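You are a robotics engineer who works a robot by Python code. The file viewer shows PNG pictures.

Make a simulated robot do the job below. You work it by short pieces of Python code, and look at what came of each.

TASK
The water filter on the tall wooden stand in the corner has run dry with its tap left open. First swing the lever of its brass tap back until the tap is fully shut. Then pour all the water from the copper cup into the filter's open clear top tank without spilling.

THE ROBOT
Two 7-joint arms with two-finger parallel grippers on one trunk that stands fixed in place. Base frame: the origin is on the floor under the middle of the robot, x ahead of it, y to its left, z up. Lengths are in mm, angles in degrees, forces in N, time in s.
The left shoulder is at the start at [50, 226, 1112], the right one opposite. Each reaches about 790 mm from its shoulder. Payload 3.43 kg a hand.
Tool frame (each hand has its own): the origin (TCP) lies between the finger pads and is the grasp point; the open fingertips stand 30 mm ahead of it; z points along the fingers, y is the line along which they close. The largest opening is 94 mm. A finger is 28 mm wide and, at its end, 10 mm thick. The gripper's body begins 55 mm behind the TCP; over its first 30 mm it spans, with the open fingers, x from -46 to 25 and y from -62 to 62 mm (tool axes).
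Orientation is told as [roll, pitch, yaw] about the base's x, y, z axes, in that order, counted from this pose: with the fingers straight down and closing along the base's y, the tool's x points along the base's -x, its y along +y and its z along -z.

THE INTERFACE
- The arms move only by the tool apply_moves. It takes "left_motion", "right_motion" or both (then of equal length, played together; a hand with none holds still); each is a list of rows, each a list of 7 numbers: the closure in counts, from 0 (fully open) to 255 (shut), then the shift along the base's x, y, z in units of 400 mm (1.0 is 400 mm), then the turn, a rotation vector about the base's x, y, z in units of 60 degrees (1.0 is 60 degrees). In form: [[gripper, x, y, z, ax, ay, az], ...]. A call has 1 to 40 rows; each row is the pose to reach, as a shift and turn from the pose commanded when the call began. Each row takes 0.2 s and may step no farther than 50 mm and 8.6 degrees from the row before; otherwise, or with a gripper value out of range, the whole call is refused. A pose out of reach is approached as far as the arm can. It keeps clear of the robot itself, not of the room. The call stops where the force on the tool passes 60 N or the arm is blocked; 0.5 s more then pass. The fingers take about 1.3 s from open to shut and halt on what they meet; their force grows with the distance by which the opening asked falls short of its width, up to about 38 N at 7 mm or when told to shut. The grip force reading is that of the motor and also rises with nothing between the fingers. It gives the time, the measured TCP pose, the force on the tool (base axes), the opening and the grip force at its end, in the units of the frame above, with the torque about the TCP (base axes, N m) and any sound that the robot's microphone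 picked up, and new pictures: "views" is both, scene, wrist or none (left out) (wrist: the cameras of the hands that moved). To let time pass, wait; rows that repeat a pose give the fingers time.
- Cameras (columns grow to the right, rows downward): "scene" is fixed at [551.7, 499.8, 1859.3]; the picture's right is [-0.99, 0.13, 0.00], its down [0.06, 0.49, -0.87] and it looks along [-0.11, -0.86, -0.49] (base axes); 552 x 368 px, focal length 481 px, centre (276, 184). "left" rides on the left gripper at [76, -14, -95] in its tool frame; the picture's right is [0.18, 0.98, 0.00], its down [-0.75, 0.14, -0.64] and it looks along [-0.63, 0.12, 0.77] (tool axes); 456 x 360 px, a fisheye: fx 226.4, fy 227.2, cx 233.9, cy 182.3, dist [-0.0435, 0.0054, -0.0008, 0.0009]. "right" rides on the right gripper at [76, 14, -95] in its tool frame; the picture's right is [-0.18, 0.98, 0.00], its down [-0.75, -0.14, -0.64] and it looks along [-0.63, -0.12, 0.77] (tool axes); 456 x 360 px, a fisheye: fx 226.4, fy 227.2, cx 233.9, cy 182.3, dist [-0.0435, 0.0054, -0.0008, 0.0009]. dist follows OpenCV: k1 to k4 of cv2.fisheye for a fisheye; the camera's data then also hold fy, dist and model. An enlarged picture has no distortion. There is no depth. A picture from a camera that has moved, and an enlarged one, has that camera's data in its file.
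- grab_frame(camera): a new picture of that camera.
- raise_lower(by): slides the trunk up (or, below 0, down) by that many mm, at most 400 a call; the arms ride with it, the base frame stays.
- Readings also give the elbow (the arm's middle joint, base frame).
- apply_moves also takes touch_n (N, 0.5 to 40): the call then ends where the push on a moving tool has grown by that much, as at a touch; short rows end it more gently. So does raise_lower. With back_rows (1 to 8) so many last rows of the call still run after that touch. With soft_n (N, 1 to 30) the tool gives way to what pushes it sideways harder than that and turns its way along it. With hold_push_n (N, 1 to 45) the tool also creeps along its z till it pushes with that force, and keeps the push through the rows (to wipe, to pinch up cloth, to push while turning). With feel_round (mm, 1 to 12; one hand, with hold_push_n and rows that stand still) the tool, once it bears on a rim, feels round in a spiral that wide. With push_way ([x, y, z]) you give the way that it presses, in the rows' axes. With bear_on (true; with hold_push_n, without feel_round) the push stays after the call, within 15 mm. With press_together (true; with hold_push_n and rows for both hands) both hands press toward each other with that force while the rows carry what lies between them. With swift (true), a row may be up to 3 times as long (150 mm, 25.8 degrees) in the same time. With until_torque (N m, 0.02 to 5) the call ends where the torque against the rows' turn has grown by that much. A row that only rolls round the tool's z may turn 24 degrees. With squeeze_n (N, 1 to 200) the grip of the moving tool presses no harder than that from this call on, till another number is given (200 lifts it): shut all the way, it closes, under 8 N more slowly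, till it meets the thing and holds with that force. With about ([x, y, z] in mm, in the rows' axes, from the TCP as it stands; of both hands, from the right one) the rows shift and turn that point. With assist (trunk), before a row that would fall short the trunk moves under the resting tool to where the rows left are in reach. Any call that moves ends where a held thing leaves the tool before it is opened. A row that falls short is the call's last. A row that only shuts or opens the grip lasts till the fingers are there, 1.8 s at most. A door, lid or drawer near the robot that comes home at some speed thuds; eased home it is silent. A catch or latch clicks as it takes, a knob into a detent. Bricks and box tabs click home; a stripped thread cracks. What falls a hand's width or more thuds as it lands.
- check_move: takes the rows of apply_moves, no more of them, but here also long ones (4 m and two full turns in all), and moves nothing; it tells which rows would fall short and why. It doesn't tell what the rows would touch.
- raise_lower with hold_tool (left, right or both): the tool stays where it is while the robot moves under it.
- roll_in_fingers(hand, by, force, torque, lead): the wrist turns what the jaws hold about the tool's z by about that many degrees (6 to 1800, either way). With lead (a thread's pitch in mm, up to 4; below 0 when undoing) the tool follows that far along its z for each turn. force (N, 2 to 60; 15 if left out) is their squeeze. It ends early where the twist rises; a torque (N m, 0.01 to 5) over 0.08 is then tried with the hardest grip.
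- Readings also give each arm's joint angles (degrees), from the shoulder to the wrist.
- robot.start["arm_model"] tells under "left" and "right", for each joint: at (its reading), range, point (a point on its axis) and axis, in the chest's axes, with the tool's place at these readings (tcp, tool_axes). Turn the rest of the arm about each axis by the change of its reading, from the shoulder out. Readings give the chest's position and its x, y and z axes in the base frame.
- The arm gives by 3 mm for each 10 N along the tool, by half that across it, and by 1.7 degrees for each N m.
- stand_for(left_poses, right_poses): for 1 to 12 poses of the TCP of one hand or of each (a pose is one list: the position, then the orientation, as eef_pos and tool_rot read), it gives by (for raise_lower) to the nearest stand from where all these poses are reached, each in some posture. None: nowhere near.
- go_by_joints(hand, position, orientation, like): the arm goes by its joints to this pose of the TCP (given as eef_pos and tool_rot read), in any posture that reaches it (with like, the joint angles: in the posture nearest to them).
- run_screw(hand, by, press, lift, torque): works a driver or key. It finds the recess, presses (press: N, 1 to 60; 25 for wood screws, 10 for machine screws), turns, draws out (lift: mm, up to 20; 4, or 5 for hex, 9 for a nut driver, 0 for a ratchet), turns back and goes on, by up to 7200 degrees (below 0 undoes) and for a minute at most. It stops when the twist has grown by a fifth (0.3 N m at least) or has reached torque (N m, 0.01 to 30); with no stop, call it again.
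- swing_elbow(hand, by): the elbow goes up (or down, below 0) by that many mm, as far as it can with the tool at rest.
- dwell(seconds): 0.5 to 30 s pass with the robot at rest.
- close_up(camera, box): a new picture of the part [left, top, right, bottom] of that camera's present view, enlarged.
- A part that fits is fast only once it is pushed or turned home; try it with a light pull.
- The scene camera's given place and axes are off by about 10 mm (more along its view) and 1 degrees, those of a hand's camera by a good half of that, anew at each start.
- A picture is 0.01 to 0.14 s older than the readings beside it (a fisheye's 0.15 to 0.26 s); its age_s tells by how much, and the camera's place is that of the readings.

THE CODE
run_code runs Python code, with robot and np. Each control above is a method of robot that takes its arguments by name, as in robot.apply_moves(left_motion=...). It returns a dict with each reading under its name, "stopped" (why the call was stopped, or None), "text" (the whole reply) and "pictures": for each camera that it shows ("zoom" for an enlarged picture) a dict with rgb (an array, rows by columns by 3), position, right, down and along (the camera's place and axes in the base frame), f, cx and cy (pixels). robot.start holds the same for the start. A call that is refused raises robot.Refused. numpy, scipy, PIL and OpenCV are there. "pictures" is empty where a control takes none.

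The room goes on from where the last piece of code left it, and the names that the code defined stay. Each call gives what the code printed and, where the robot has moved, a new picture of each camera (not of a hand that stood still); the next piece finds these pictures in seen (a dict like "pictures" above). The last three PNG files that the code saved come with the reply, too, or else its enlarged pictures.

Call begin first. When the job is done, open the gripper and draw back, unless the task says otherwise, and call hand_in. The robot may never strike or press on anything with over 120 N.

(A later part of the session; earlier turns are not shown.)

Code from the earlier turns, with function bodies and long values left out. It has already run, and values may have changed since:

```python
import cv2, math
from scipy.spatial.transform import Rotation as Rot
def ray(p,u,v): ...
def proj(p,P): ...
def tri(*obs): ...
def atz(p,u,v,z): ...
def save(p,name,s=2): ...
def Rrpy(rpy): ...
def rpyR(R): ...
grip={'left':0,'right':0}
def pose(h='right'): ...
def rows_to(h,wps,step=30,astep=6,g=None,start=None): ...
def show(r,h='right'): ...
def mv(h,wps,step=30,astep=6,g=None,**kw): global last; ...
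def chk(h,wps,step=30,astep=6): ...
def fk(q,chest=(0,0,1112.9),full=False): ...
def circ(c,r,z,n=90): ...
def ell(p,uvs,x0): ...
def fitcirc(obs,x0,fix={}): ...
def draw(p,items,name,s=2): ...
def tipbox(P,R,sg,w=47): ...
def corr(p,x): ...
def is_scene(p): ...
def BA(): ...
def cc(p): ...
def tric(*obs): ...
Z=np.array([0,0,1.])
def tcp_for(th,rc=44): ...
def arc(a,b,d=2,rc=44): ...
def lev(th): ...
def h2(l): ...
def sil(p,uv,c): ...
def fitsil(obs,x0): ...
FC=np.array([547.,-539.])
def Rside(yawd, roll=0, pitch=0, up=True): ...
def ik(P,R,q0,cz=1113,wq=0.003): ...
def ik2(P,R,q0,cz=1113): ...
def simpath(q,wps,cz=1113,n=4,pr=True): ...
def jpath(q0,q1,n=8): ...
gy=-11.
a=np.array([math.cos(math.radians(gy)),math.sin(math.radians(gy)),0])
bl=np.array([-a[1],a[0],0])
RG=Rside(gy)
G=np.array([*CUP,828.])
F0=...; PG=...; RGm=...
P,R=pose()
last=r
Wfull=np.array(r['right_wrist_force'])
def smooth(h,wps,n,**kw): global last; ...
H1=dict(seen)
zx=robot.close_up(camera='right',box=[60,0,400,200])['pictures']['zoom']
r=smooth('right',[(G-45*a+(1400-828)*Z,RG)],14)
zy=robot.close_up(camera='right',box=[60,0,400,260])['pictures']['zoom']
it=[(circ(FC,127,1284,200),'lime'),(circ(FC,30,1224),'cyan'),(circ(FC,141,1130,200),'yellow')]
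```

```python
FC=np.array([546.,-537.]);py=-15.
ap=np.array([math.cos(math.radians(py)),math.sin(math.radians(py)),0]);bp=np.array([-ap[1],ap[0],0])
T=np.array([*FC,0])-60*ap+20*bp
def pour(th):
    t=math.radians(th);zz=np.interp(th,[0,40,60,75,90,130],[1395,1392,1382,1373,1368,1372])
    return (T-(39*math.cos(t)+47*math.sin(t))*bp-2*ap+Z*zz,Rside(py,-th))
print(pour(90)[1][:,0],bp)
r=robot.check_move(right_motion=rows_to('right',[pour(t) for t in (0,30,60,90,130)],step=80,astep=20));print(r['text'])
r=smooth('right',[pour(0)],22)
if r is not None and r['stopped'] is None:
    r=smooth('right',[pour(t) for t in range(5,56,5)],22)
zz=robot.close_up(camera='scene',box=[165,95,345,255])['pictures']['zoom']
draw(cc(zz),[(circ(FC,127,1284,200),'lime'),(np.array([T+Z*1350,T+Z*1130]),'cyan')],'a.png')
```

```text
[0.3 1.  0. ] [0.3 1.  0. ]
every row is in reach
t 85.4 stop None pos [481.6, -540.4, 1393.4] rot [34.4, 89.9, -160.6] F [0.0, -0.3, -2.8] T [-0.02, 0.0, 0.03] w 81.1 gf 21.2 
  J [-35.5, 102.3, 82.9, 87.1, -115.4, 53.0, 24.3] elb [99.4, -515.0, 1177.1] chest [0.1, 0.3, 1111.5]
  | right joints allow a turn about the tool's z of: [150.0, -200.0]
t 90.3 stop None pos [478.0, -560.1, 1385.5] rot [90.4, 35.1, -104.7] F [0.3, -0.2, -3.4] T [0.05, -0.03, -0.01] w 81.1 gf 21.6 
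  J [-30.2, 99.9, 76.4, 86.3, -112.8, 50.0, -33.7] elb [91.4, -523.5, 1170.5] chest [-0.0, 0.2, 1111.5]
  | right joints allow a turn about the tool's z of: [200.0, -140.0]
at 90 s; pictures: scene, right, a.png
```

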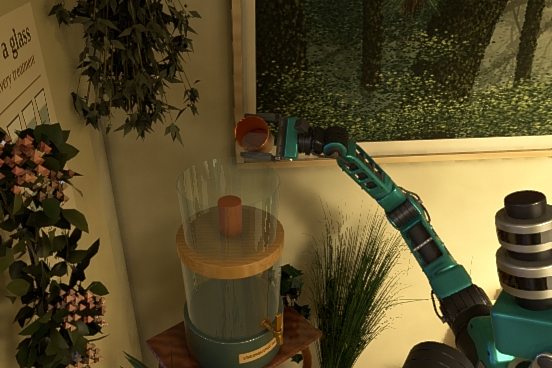

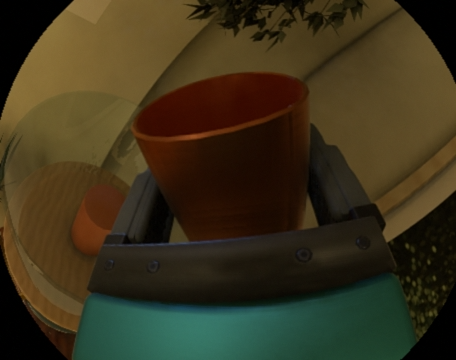

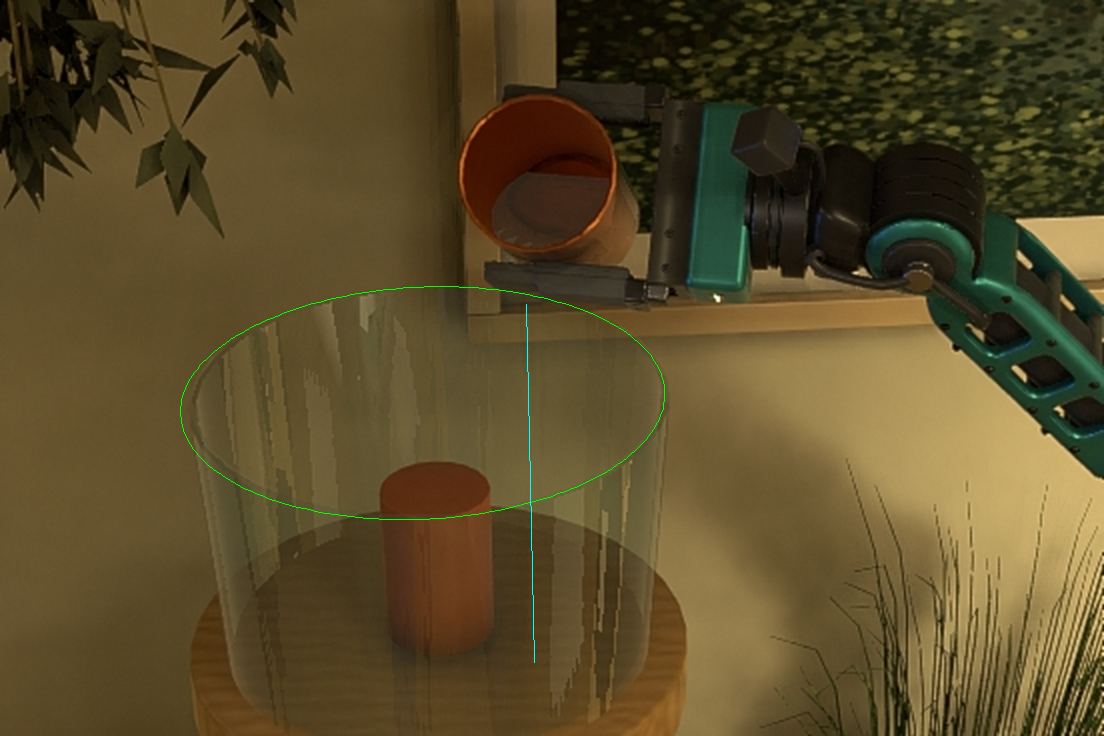

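```python
draw(cc(seen['right']),[(circ(FC,127,1284,200),'lime'),(circ(FC,30,1224),'cyan'),(np.array([T+Z*z for z in (1350,1300,1250,1200,1130)]),'red')],'a.png')
r=smooth('right',[pour(t) for t in range(58,81,2)],30)
z=robot.close_up(camera='scene',box=[165,95,345,275])['pictures']['zoom'];save(z,'b.png')
```

```text
t 96.6 stop None pos [476.9, -553.4, 1369.1] rot [90.3, 10.0, -105.0] F [-0.4, -0.3, -2.3] T [0.04, -0.02, 0.01] w 81.1 gf 21.1 
  J [-28.3, 98.0, 73.1, 90.1, -115.0, 49.6, -55.7] elb [83.9, -523.4, 1164.2] chest [-0.0, 0.3, 1111.6]
  | right joints allow a turn about the tool's z of: [230.0, -110.0]
at 97 s; pictures: scene, right, a.png, b.png
```

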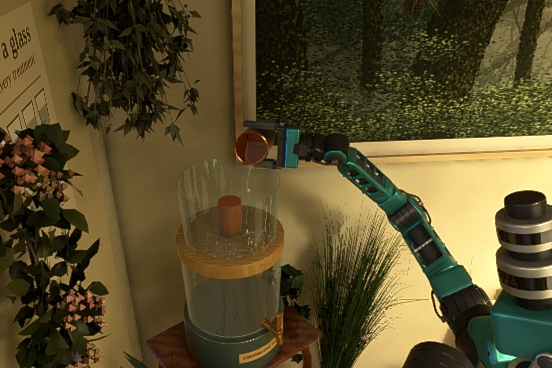

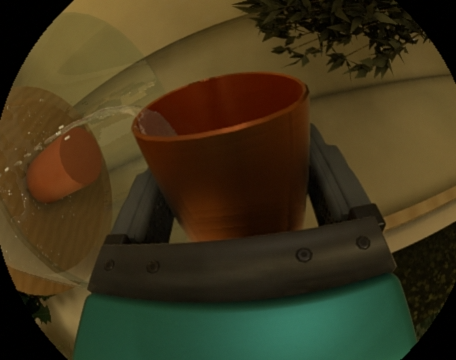

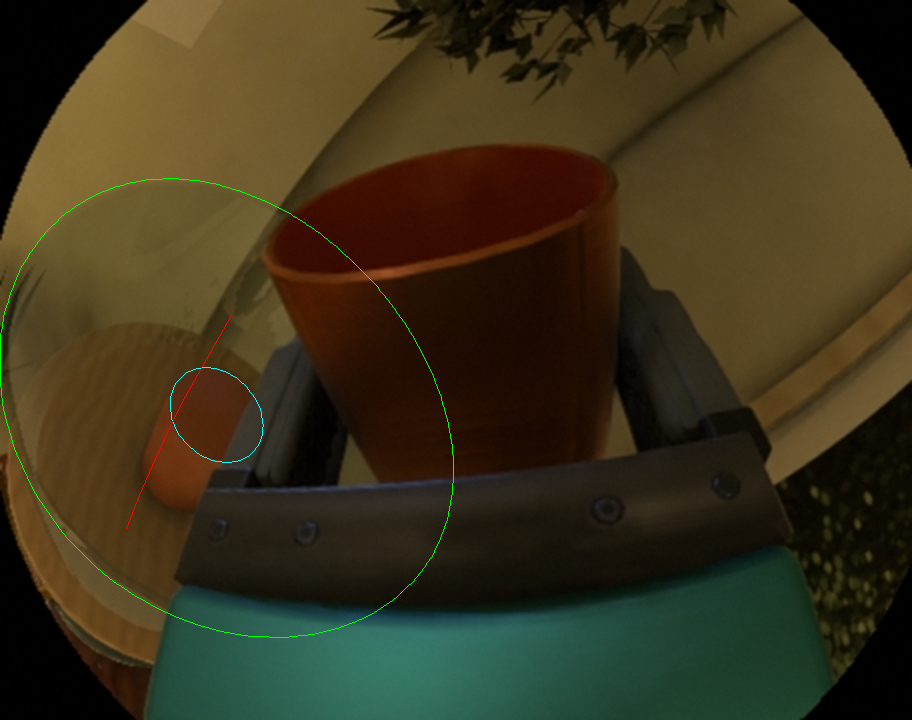

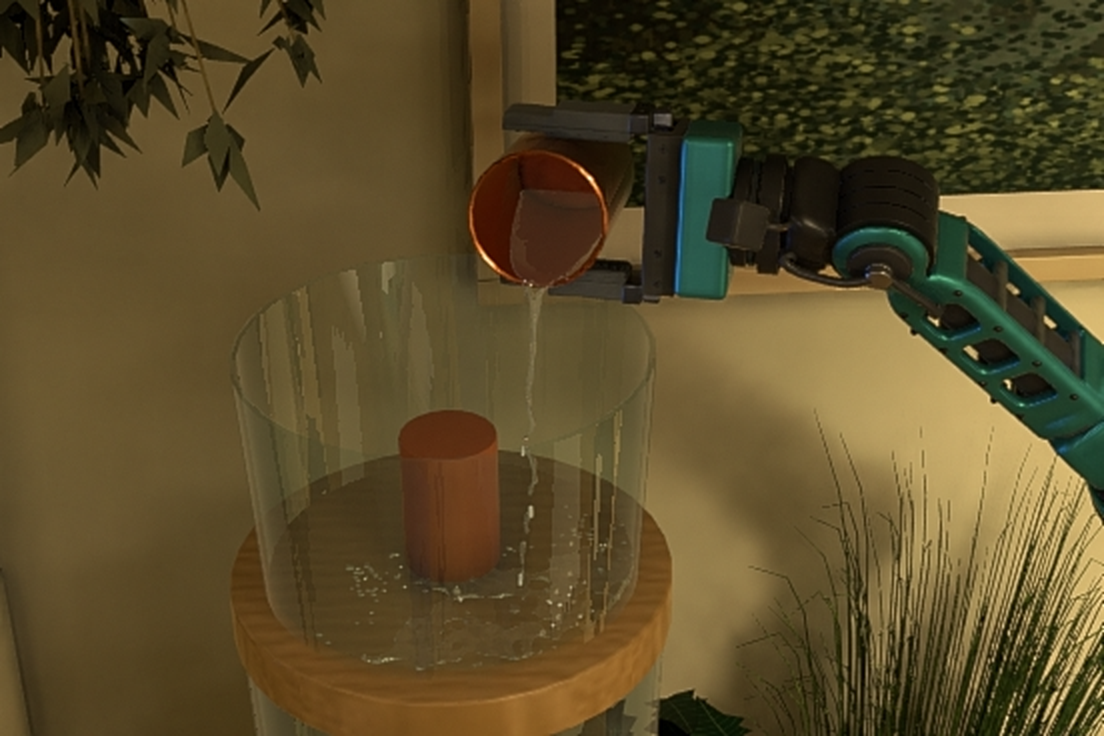

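```python
r=smooth('right',[pour(t) for t in range(82,101,2)],36)
z=robot.close_up(camera='scene',box=[165,95,345,275])['pictures']['zoom'];save(z,'a.png')
if r is not None and r['stopped'] is None:
    r=smooth('right',[pour(t) for t in range(105,126,5)],18)
    r=robot.dwell(seconds=4);last=r;show(r)
z=robot.close_up(camera='scene',box=[165,95,345,275])['pictures']['zoom'];save(z,'b.png')
```

```text
t 108.4 stop None pos [481.0, -539.8, 1371.5] rot [89.9, -9.9, -105.2] F [-0.6, -0.6, -2.4] T [0.07, -0.02, 0.01] w 81.0 gf 21.0 
  J [-32.8, 98.7, 77.4, 92.0, -117.6, 51.0, -72.4] elb [88.3, -524.0, 1165.1] chest [-0.9, -0.6, 1113.0]
  | right joints allow a turn about the tool's z of: [240.0, -100.0]
t 112.2 stop None pos [487.2, -516.0, 1369.9] rot [90.0, -35.1, -104.8] F [0.0, -0.1, -1.1] T [0.04, 0.02, -0.01] w 81.0 gf 21.2 
  J [-30.8, 100.1, 74.1, 94.7, -120.0, 51.5, -92.5] elb [91.2, -521.6, 1173.6] chest [-0.9, -0.6, 1113.0]
  | right joints allow a turn about the tool's z of: [260.0, -80.0]
t 116.2 stop None pos [487.1, -516.2, 1369.8] rot [90.0, -35.1, -104.8] F [0.0, -0.7, -2.1] T [0.03, -0.02, -0.01] w 81.0 gf 20.7 
  J [-30.8, 100.1, 74.1, 94.7, -120.0, 51.5, -92.5] elb [91.2, -521.6, 1173.6] chest [-0.9, -0.6, 1113.0]
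at 116 s; pictures: scene, right, a.png, b.png
```

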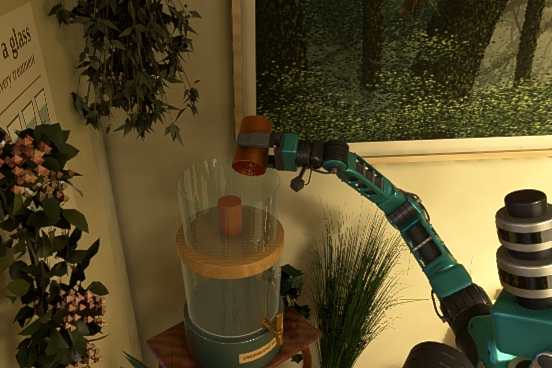

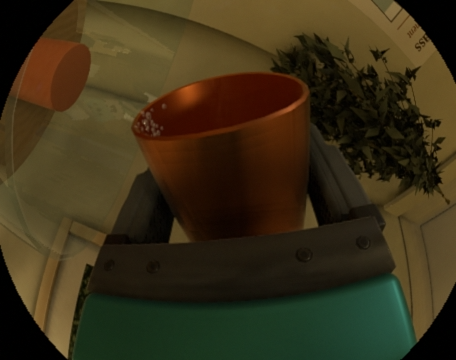

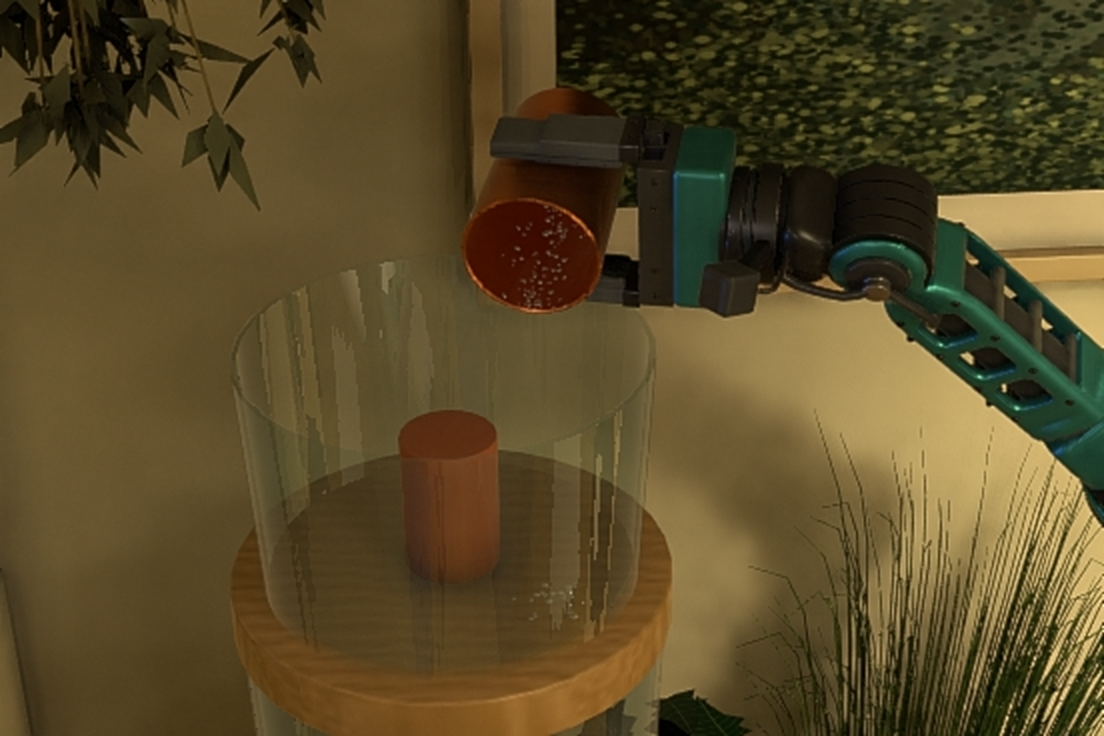

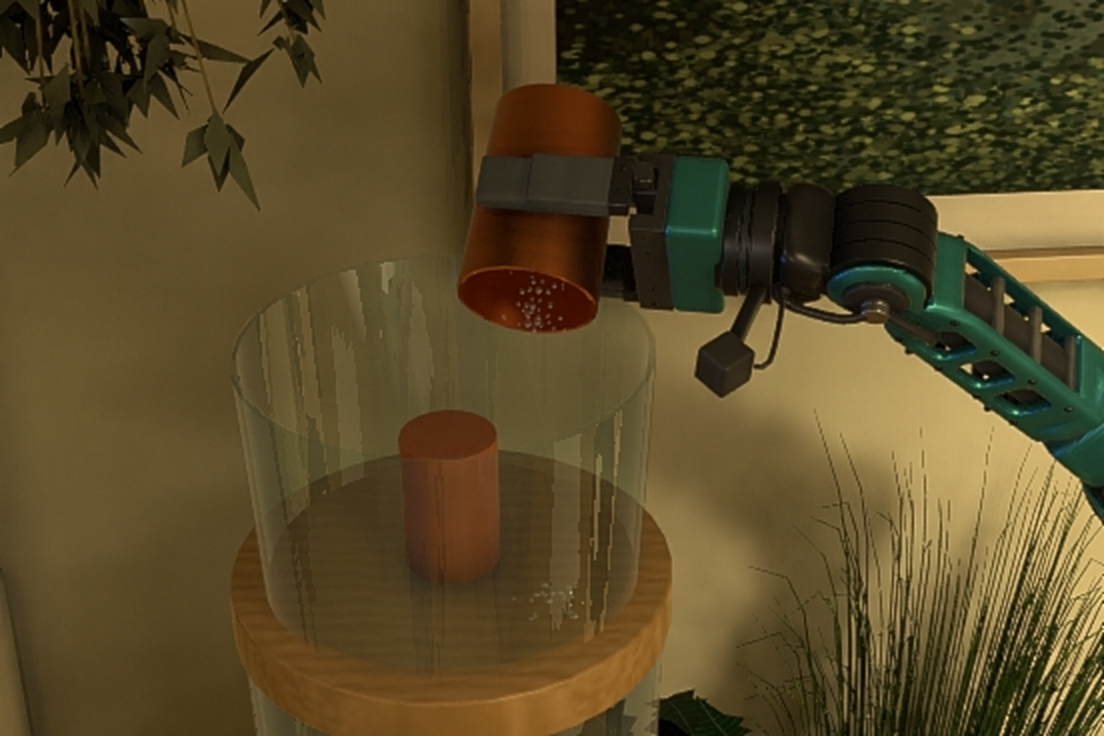

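```python
r=robot.dwell(seconds=2);last=r
r=smooth('right',[pour(t) for t in range(120,49,-5)],22)
z=robot.close_up(camera='scene',box=[220,100,300,170])['pictures']['zoom'];save(z,'a.png')
z=robot.close_up(camera='scene',box=[165,190,345,368])['pictures']['zoom'];save(z,'b.png')
z=robot.close_up(camera='right',box=[10,130,150,330])['pictures']['zoom'];save(z,'c.png')
```

```text
t 122.9 stop None pos [473.7, -561.8, 1388.0] rot [89.7, 39.7, -104.9] F [-0.8, 0.0, -1.9] T [-0.02, -0.01, -0.01] w 81.0 gf 20.7 
  J [-30.6, 100.5, 77.8, 85.1, -111.7, 51.1, -30.5] elb [89.7, -522.0, 1172.2] chest [1.2, -0.0, 1110.1]
  | right joints allow a turn about the tool's z of: [200.0, -140.0]
at 123 s; pictures: scene, right, a.png, b.png, c.png
```

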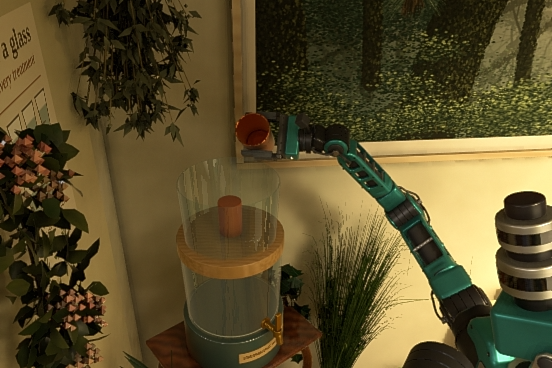

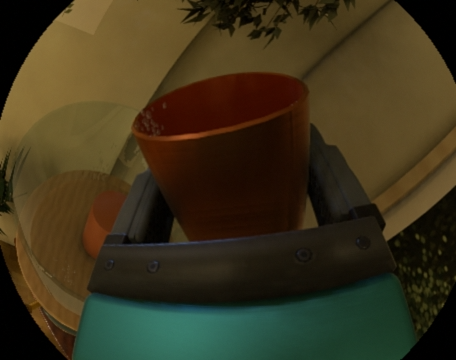

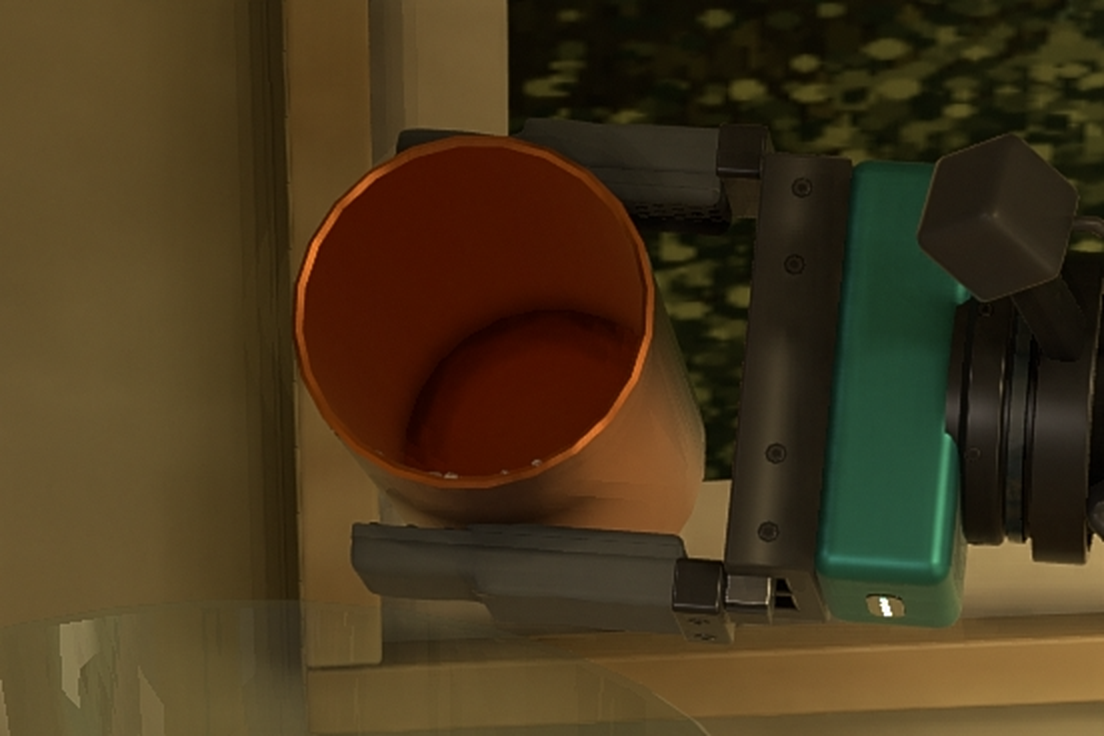

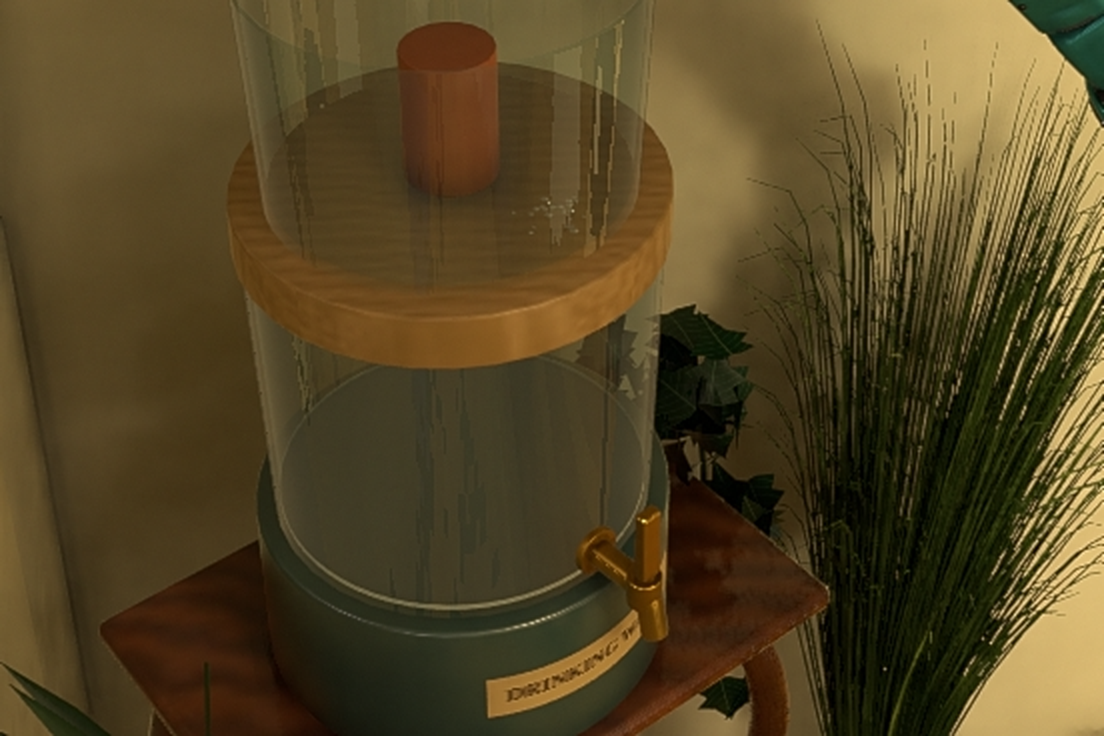

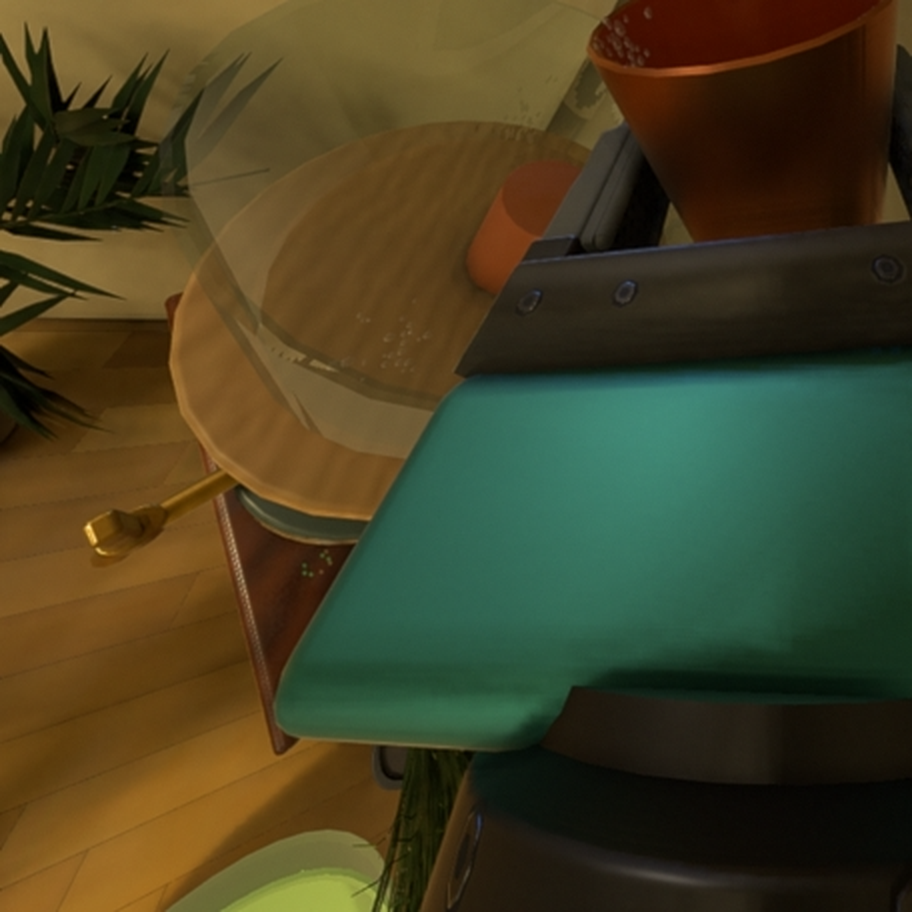

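```python
r=smooth('right',[pour(t) for t in range(45,-1,-5)],16)
if r is not None and r['stopped'] is None: r=smooth('right',[(G-45*a+(1400-828)*Z,RG)],16)
if r is not None and r['stopped'] is None: r=smooth('right',[(G-45*a+300*Z,RG)],22)
if r is not None and r['stopped'] is None: r=smooth('right',[(G-45*a+90*Z,RG)],20)
z=robot.close_up(camera='scene',box=[255,290,345,368])['pictures']['zoom'];save(z,'a.png')
```

```text
t 126.5 stop None pos [483.7, -538.0, 1394.2] rot [-40.1, 90.0, 124.8] F [0.7, -0.1, -2.2] T [0.01, 0.0, 0.02] w 81.0 gf 20.4 
  J [-35.4, 102.3, 82.7, 87.4, -115.7, 53.0, 24.9] elb [98.7, -517.2, 1180.9] chest [-0.1, 1.0, 1112.2]
  | right joints allow a turn about the tool's z of: [150.0, -200.0]
t 130.0 stop None pos [320.3, -492.7, 1400.6] rot [-84.3, 89.7, 84.9] F [-0.1, 0.5, -1.3] T [0.0, -0.01, -0.01] w 81.0 gf 20.8 
  J [-16.9, 88.9, 90.8, 109.2, -105.7, 78.5, 21.4] elb [55.3, -529.9, 1127.6] chest [-0.1, 1.2, 1112.2]
  | right joints allow a turn about the tool's z of: [150.0, -190.0]
t 134.7 stop None pos [318.8, -493.6, 1127.9] rot [50.0, 89.9, -141.0] F [0.6, -0.1, -1.0] T [-0.01, -0.01, -0.02] w 81.0 gf 19.9 
  J [-29.9, 36.5, 73.5, 139.0, -114.9, 49.7, 5.1] elb [-62.6, -421.9, 907.3] chest [-0.6, -0.1, 1114.2]
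  | right joints allow a turn about the tool's z of: [210.0, -200.0]
t 139.0 stop None pos [322.1, -495.4, 918.2] rot [39.3, 89.8, -151.7] F [0.5, -0.5, -2.5] T [-0.02, -0.01, -0.02] w 81.0 gf 20.1 
  J [-40.6, 16.8, 45.7, 124.0, -85.7, 16.2, -54.5] elb [-126.3, -325.7, 889.0] chest [-0.7, -0.1, 1114.2]
  | right joints allow a turn about the tool's z of: [360.0, -110.0]
at 139 s; pictures: scene, right, a.png
```

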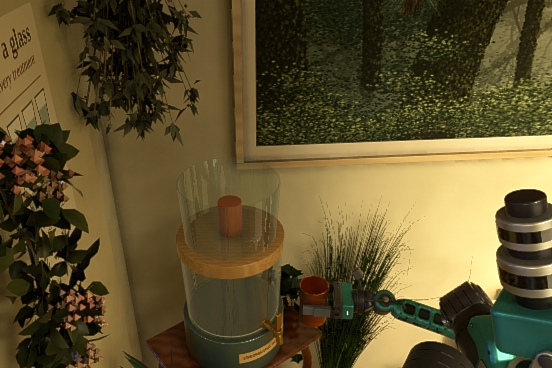

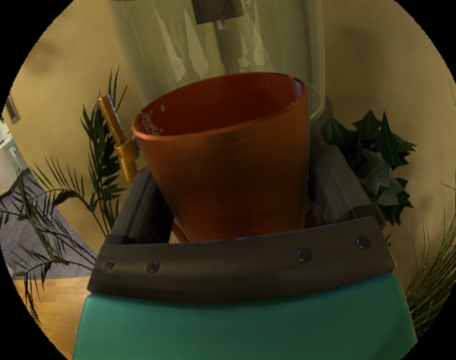

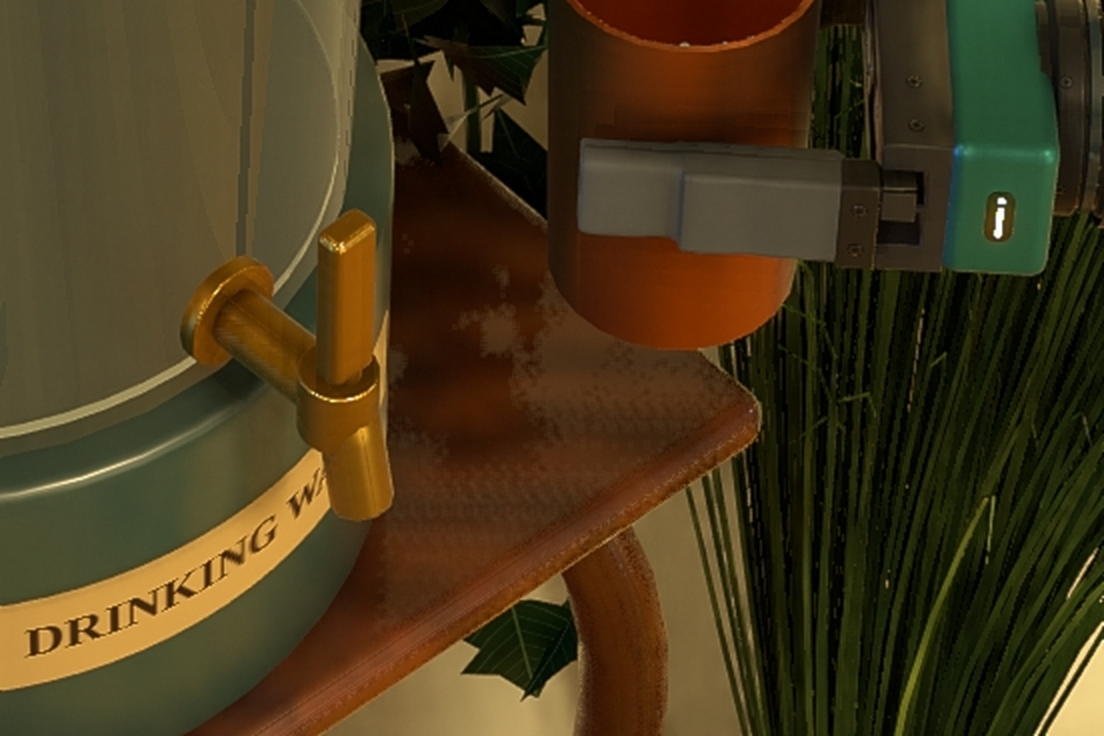

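```python
PP=PG-2*a-8*bl
r=smooth('right',[(PP-12*a+40*Z,RGm),(PP+12*Z,RGm)],14)
if r is not None and r['stopped'] is None:
    r=robot.dwell(seconds=0.6);last=r
    r=mv('right',[(PP-6*Z,RGm)],step=0.8,touch_n=3)
    r=robot.dwell(seconds=1);last=r;show(r)
print(PG,PP)
z=robot.close_up(camera='scene',box=[255,290,345,368])['pictures']['zoom'];save(z,'a.png')
```

```text
t 142.2 stop None pos [360.0, -509.6, 839.5] rot [-134.5, 89.4, 34.4] F [0.6, -0.1, -2.1] T [-0.01, 0.0, -0.02] w 81.0 gf 20.4 
  J [-24.1, 9.7, 43.1, 106.4, -74.1, 26.0, -81.4] elb [-57.7, -290.0, 836.1] chest [-0.6, -0.1, 1114.2]
  | right joints allow a turn about the tool's z of: [360.0, -90.0]
t 147.3 stop stopped in row 20 (right hand): the force on the tool changed by as much as was asked; the commanded pose now lies on the row's line, as far along as the tool got pos [360.0, -508.4, 827.0] rot [-145.8, 89.4, 23.1] F [-0.2, -0.5, -0.3] T [-0.04, 0.0, -0.01] w 80.8 gf 21.2 
  J [-22.6, 8.0, 43.6, 104.2, -72.5, 28.0, -85.6] elb [-47.9, -283.7, 833.7] chest [-0.7, 0.0, 1114.2]
  | right joints allow a turn about the tool's z of: [360.0, -90.0]
  | stopped in row 20 (right hand): the force on the tool changed by as much as was asked; the commanded pose now lies on the row's line, as far along as the tool got
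t 148.3 stop None pos [360.1, -508.4, 827.0] rot [-144.3, 89.5, 24.6] F [0.1, -0.5, -0.7] T [-0.06, -0.02, -0.02] w 80.8 gf 21.0 
  J [-22.6, 8.0, 43.6, 104.2, -72.6, 28.0, -85.5] elb [-54.4, -278.2, 831.8] chest [-0.7, 0.0, 1114.2]
[ 363.  -502.   827.1] [ 359.5 -509.5  827.1]
at 148 s; pictures: scene, right, a.png
```

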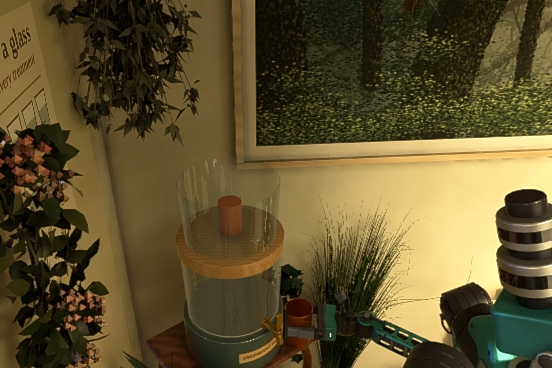

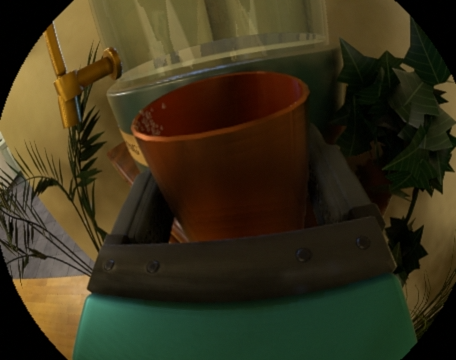

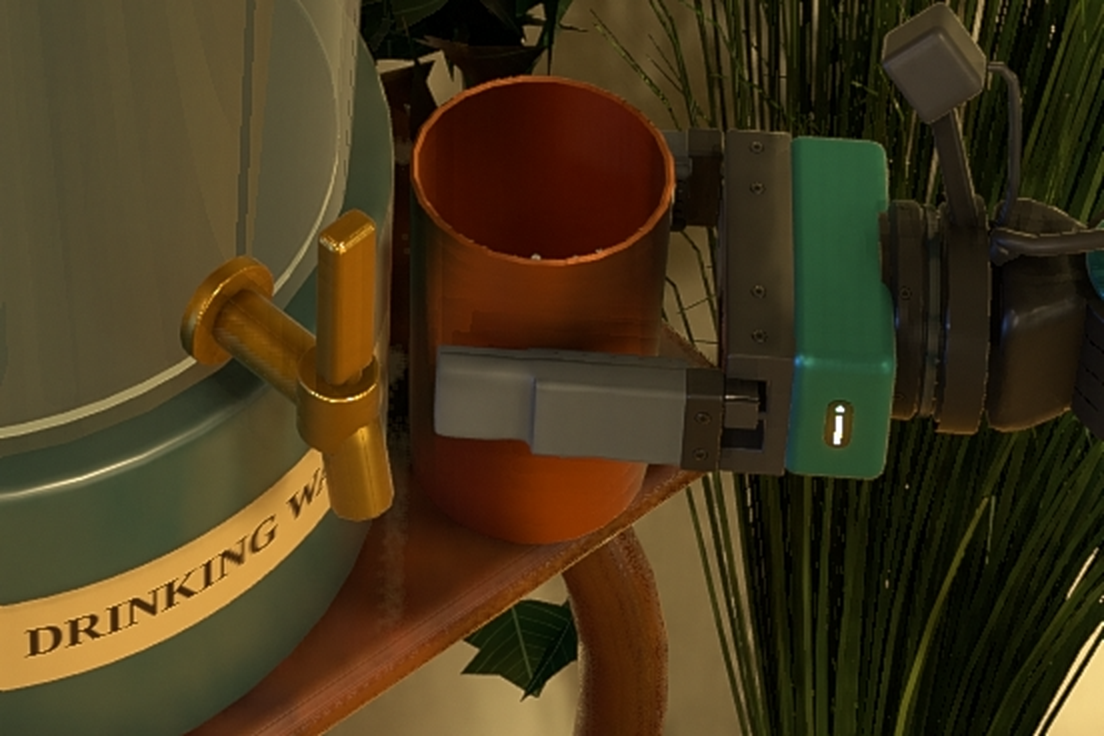

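```python
r=robot.apply_moves(right_motion=[[0,0,0,0,0,0,0]]*4);last=r;grip['right']=0;show(r)
if r['right_width']>92:
    P,R=pose()
    r=mv('right',[(P-a*50,R)],step=4,touch_n=2)
    if r['stopped'] is None:
        r=smooth('right',[(P-a*95+Z*5,R),(P-a*95+Z*110,Rside(gy,0,12)),([300,-497,1000],Rside(gy,0,30))],22)
        r=robot.dwell(seconds=3);last=r
z=robot.close_up(camera='scene',box=[255,290,345,368])['pictures']['zoom'];save(z,'a.png')
z=robot.close_up(camera='right',box=[100,80,320,250])['pictures']['zoom'];save(z,'b.png')
```

```text
t 149.5 stop None pos [359.9, -508.4, 827.0] rot [-149.5, 89.5, 19.8] F [0.3, -0.3, 0.0] T [-0.01, -0.03, 0.0] w 93.8 gf 0.0 
  J [-22.6, 8.1, 43.7, 104.1, -72.3, 28.4, -85.7] elb [-51.8, -282.2, 835.2] chest [-0.7, 0.0, 1114.2]
  | right joints allow a turn about the tool's z of: [360.0, -90.0]
t 152.5 stop None pos [311.2, -499.6, 825.7] rot [-146.8, 89.6, 22.6] F [-0.3, -0.9, 0.2] T [-0.03, -0.03, -0.02] w 93.8 gf 0.1 
  J [-28.3, 2.5, 48.6, 108.6, -67.7, 33.5, -89.3] elb [-81.3, -253.8, 838.8] chest [-0.7, 0.0, 1114.2]
  | right joints allow a turn about the tool's z of: [360.0, -80.0]
t 157.0 stop None pos [299.0, -496.3, 1000.5] rot [0.5, 60.3, 169.3] F [-0.1, -0.9, 0.8] T [0.02, 0.01, -0.02] w 93.8 gf 0.0 
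  J [-47.8, 36.5, 71.9, 137.3, -113.1, 59.8, 5.6] elb [-118.9, -421.3, 953.7] chest [-0.7, 0.0, 1114.7]
  | right joints allow a turn about the tool's z of: [200.0, -180.0]
at 160 s; pictures: scene, right, a.png, b.png
```

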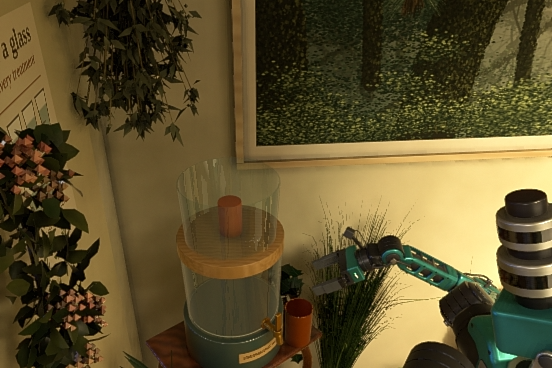

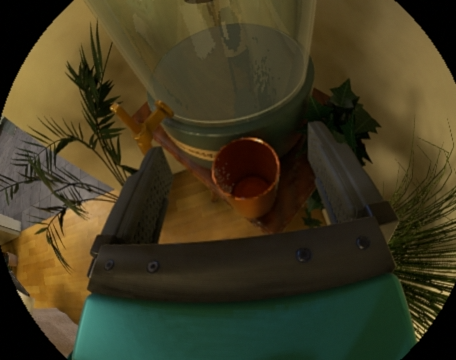

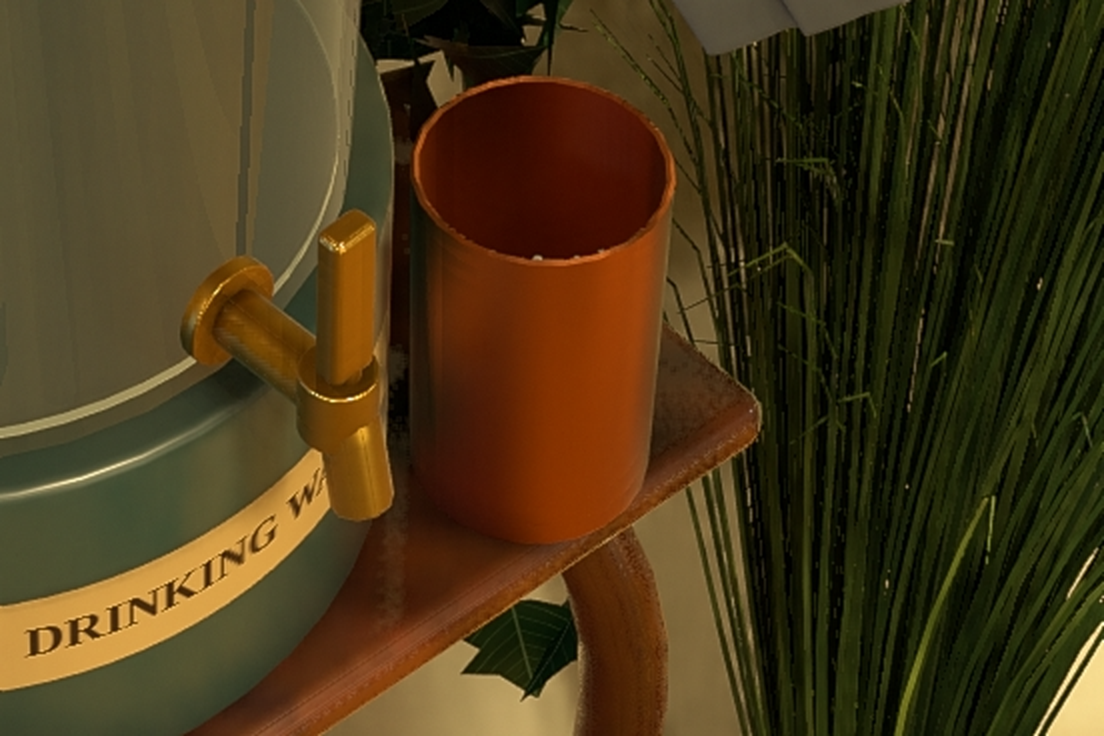

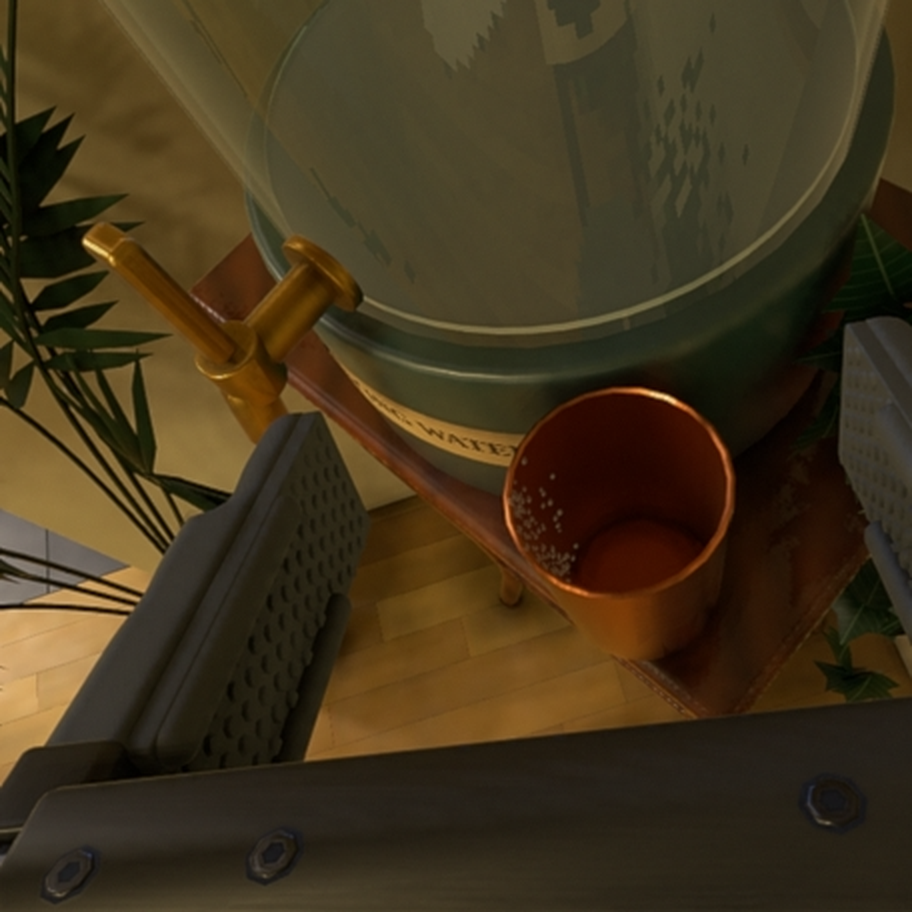

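Request:
hand_in()

```text
Handed in.
```

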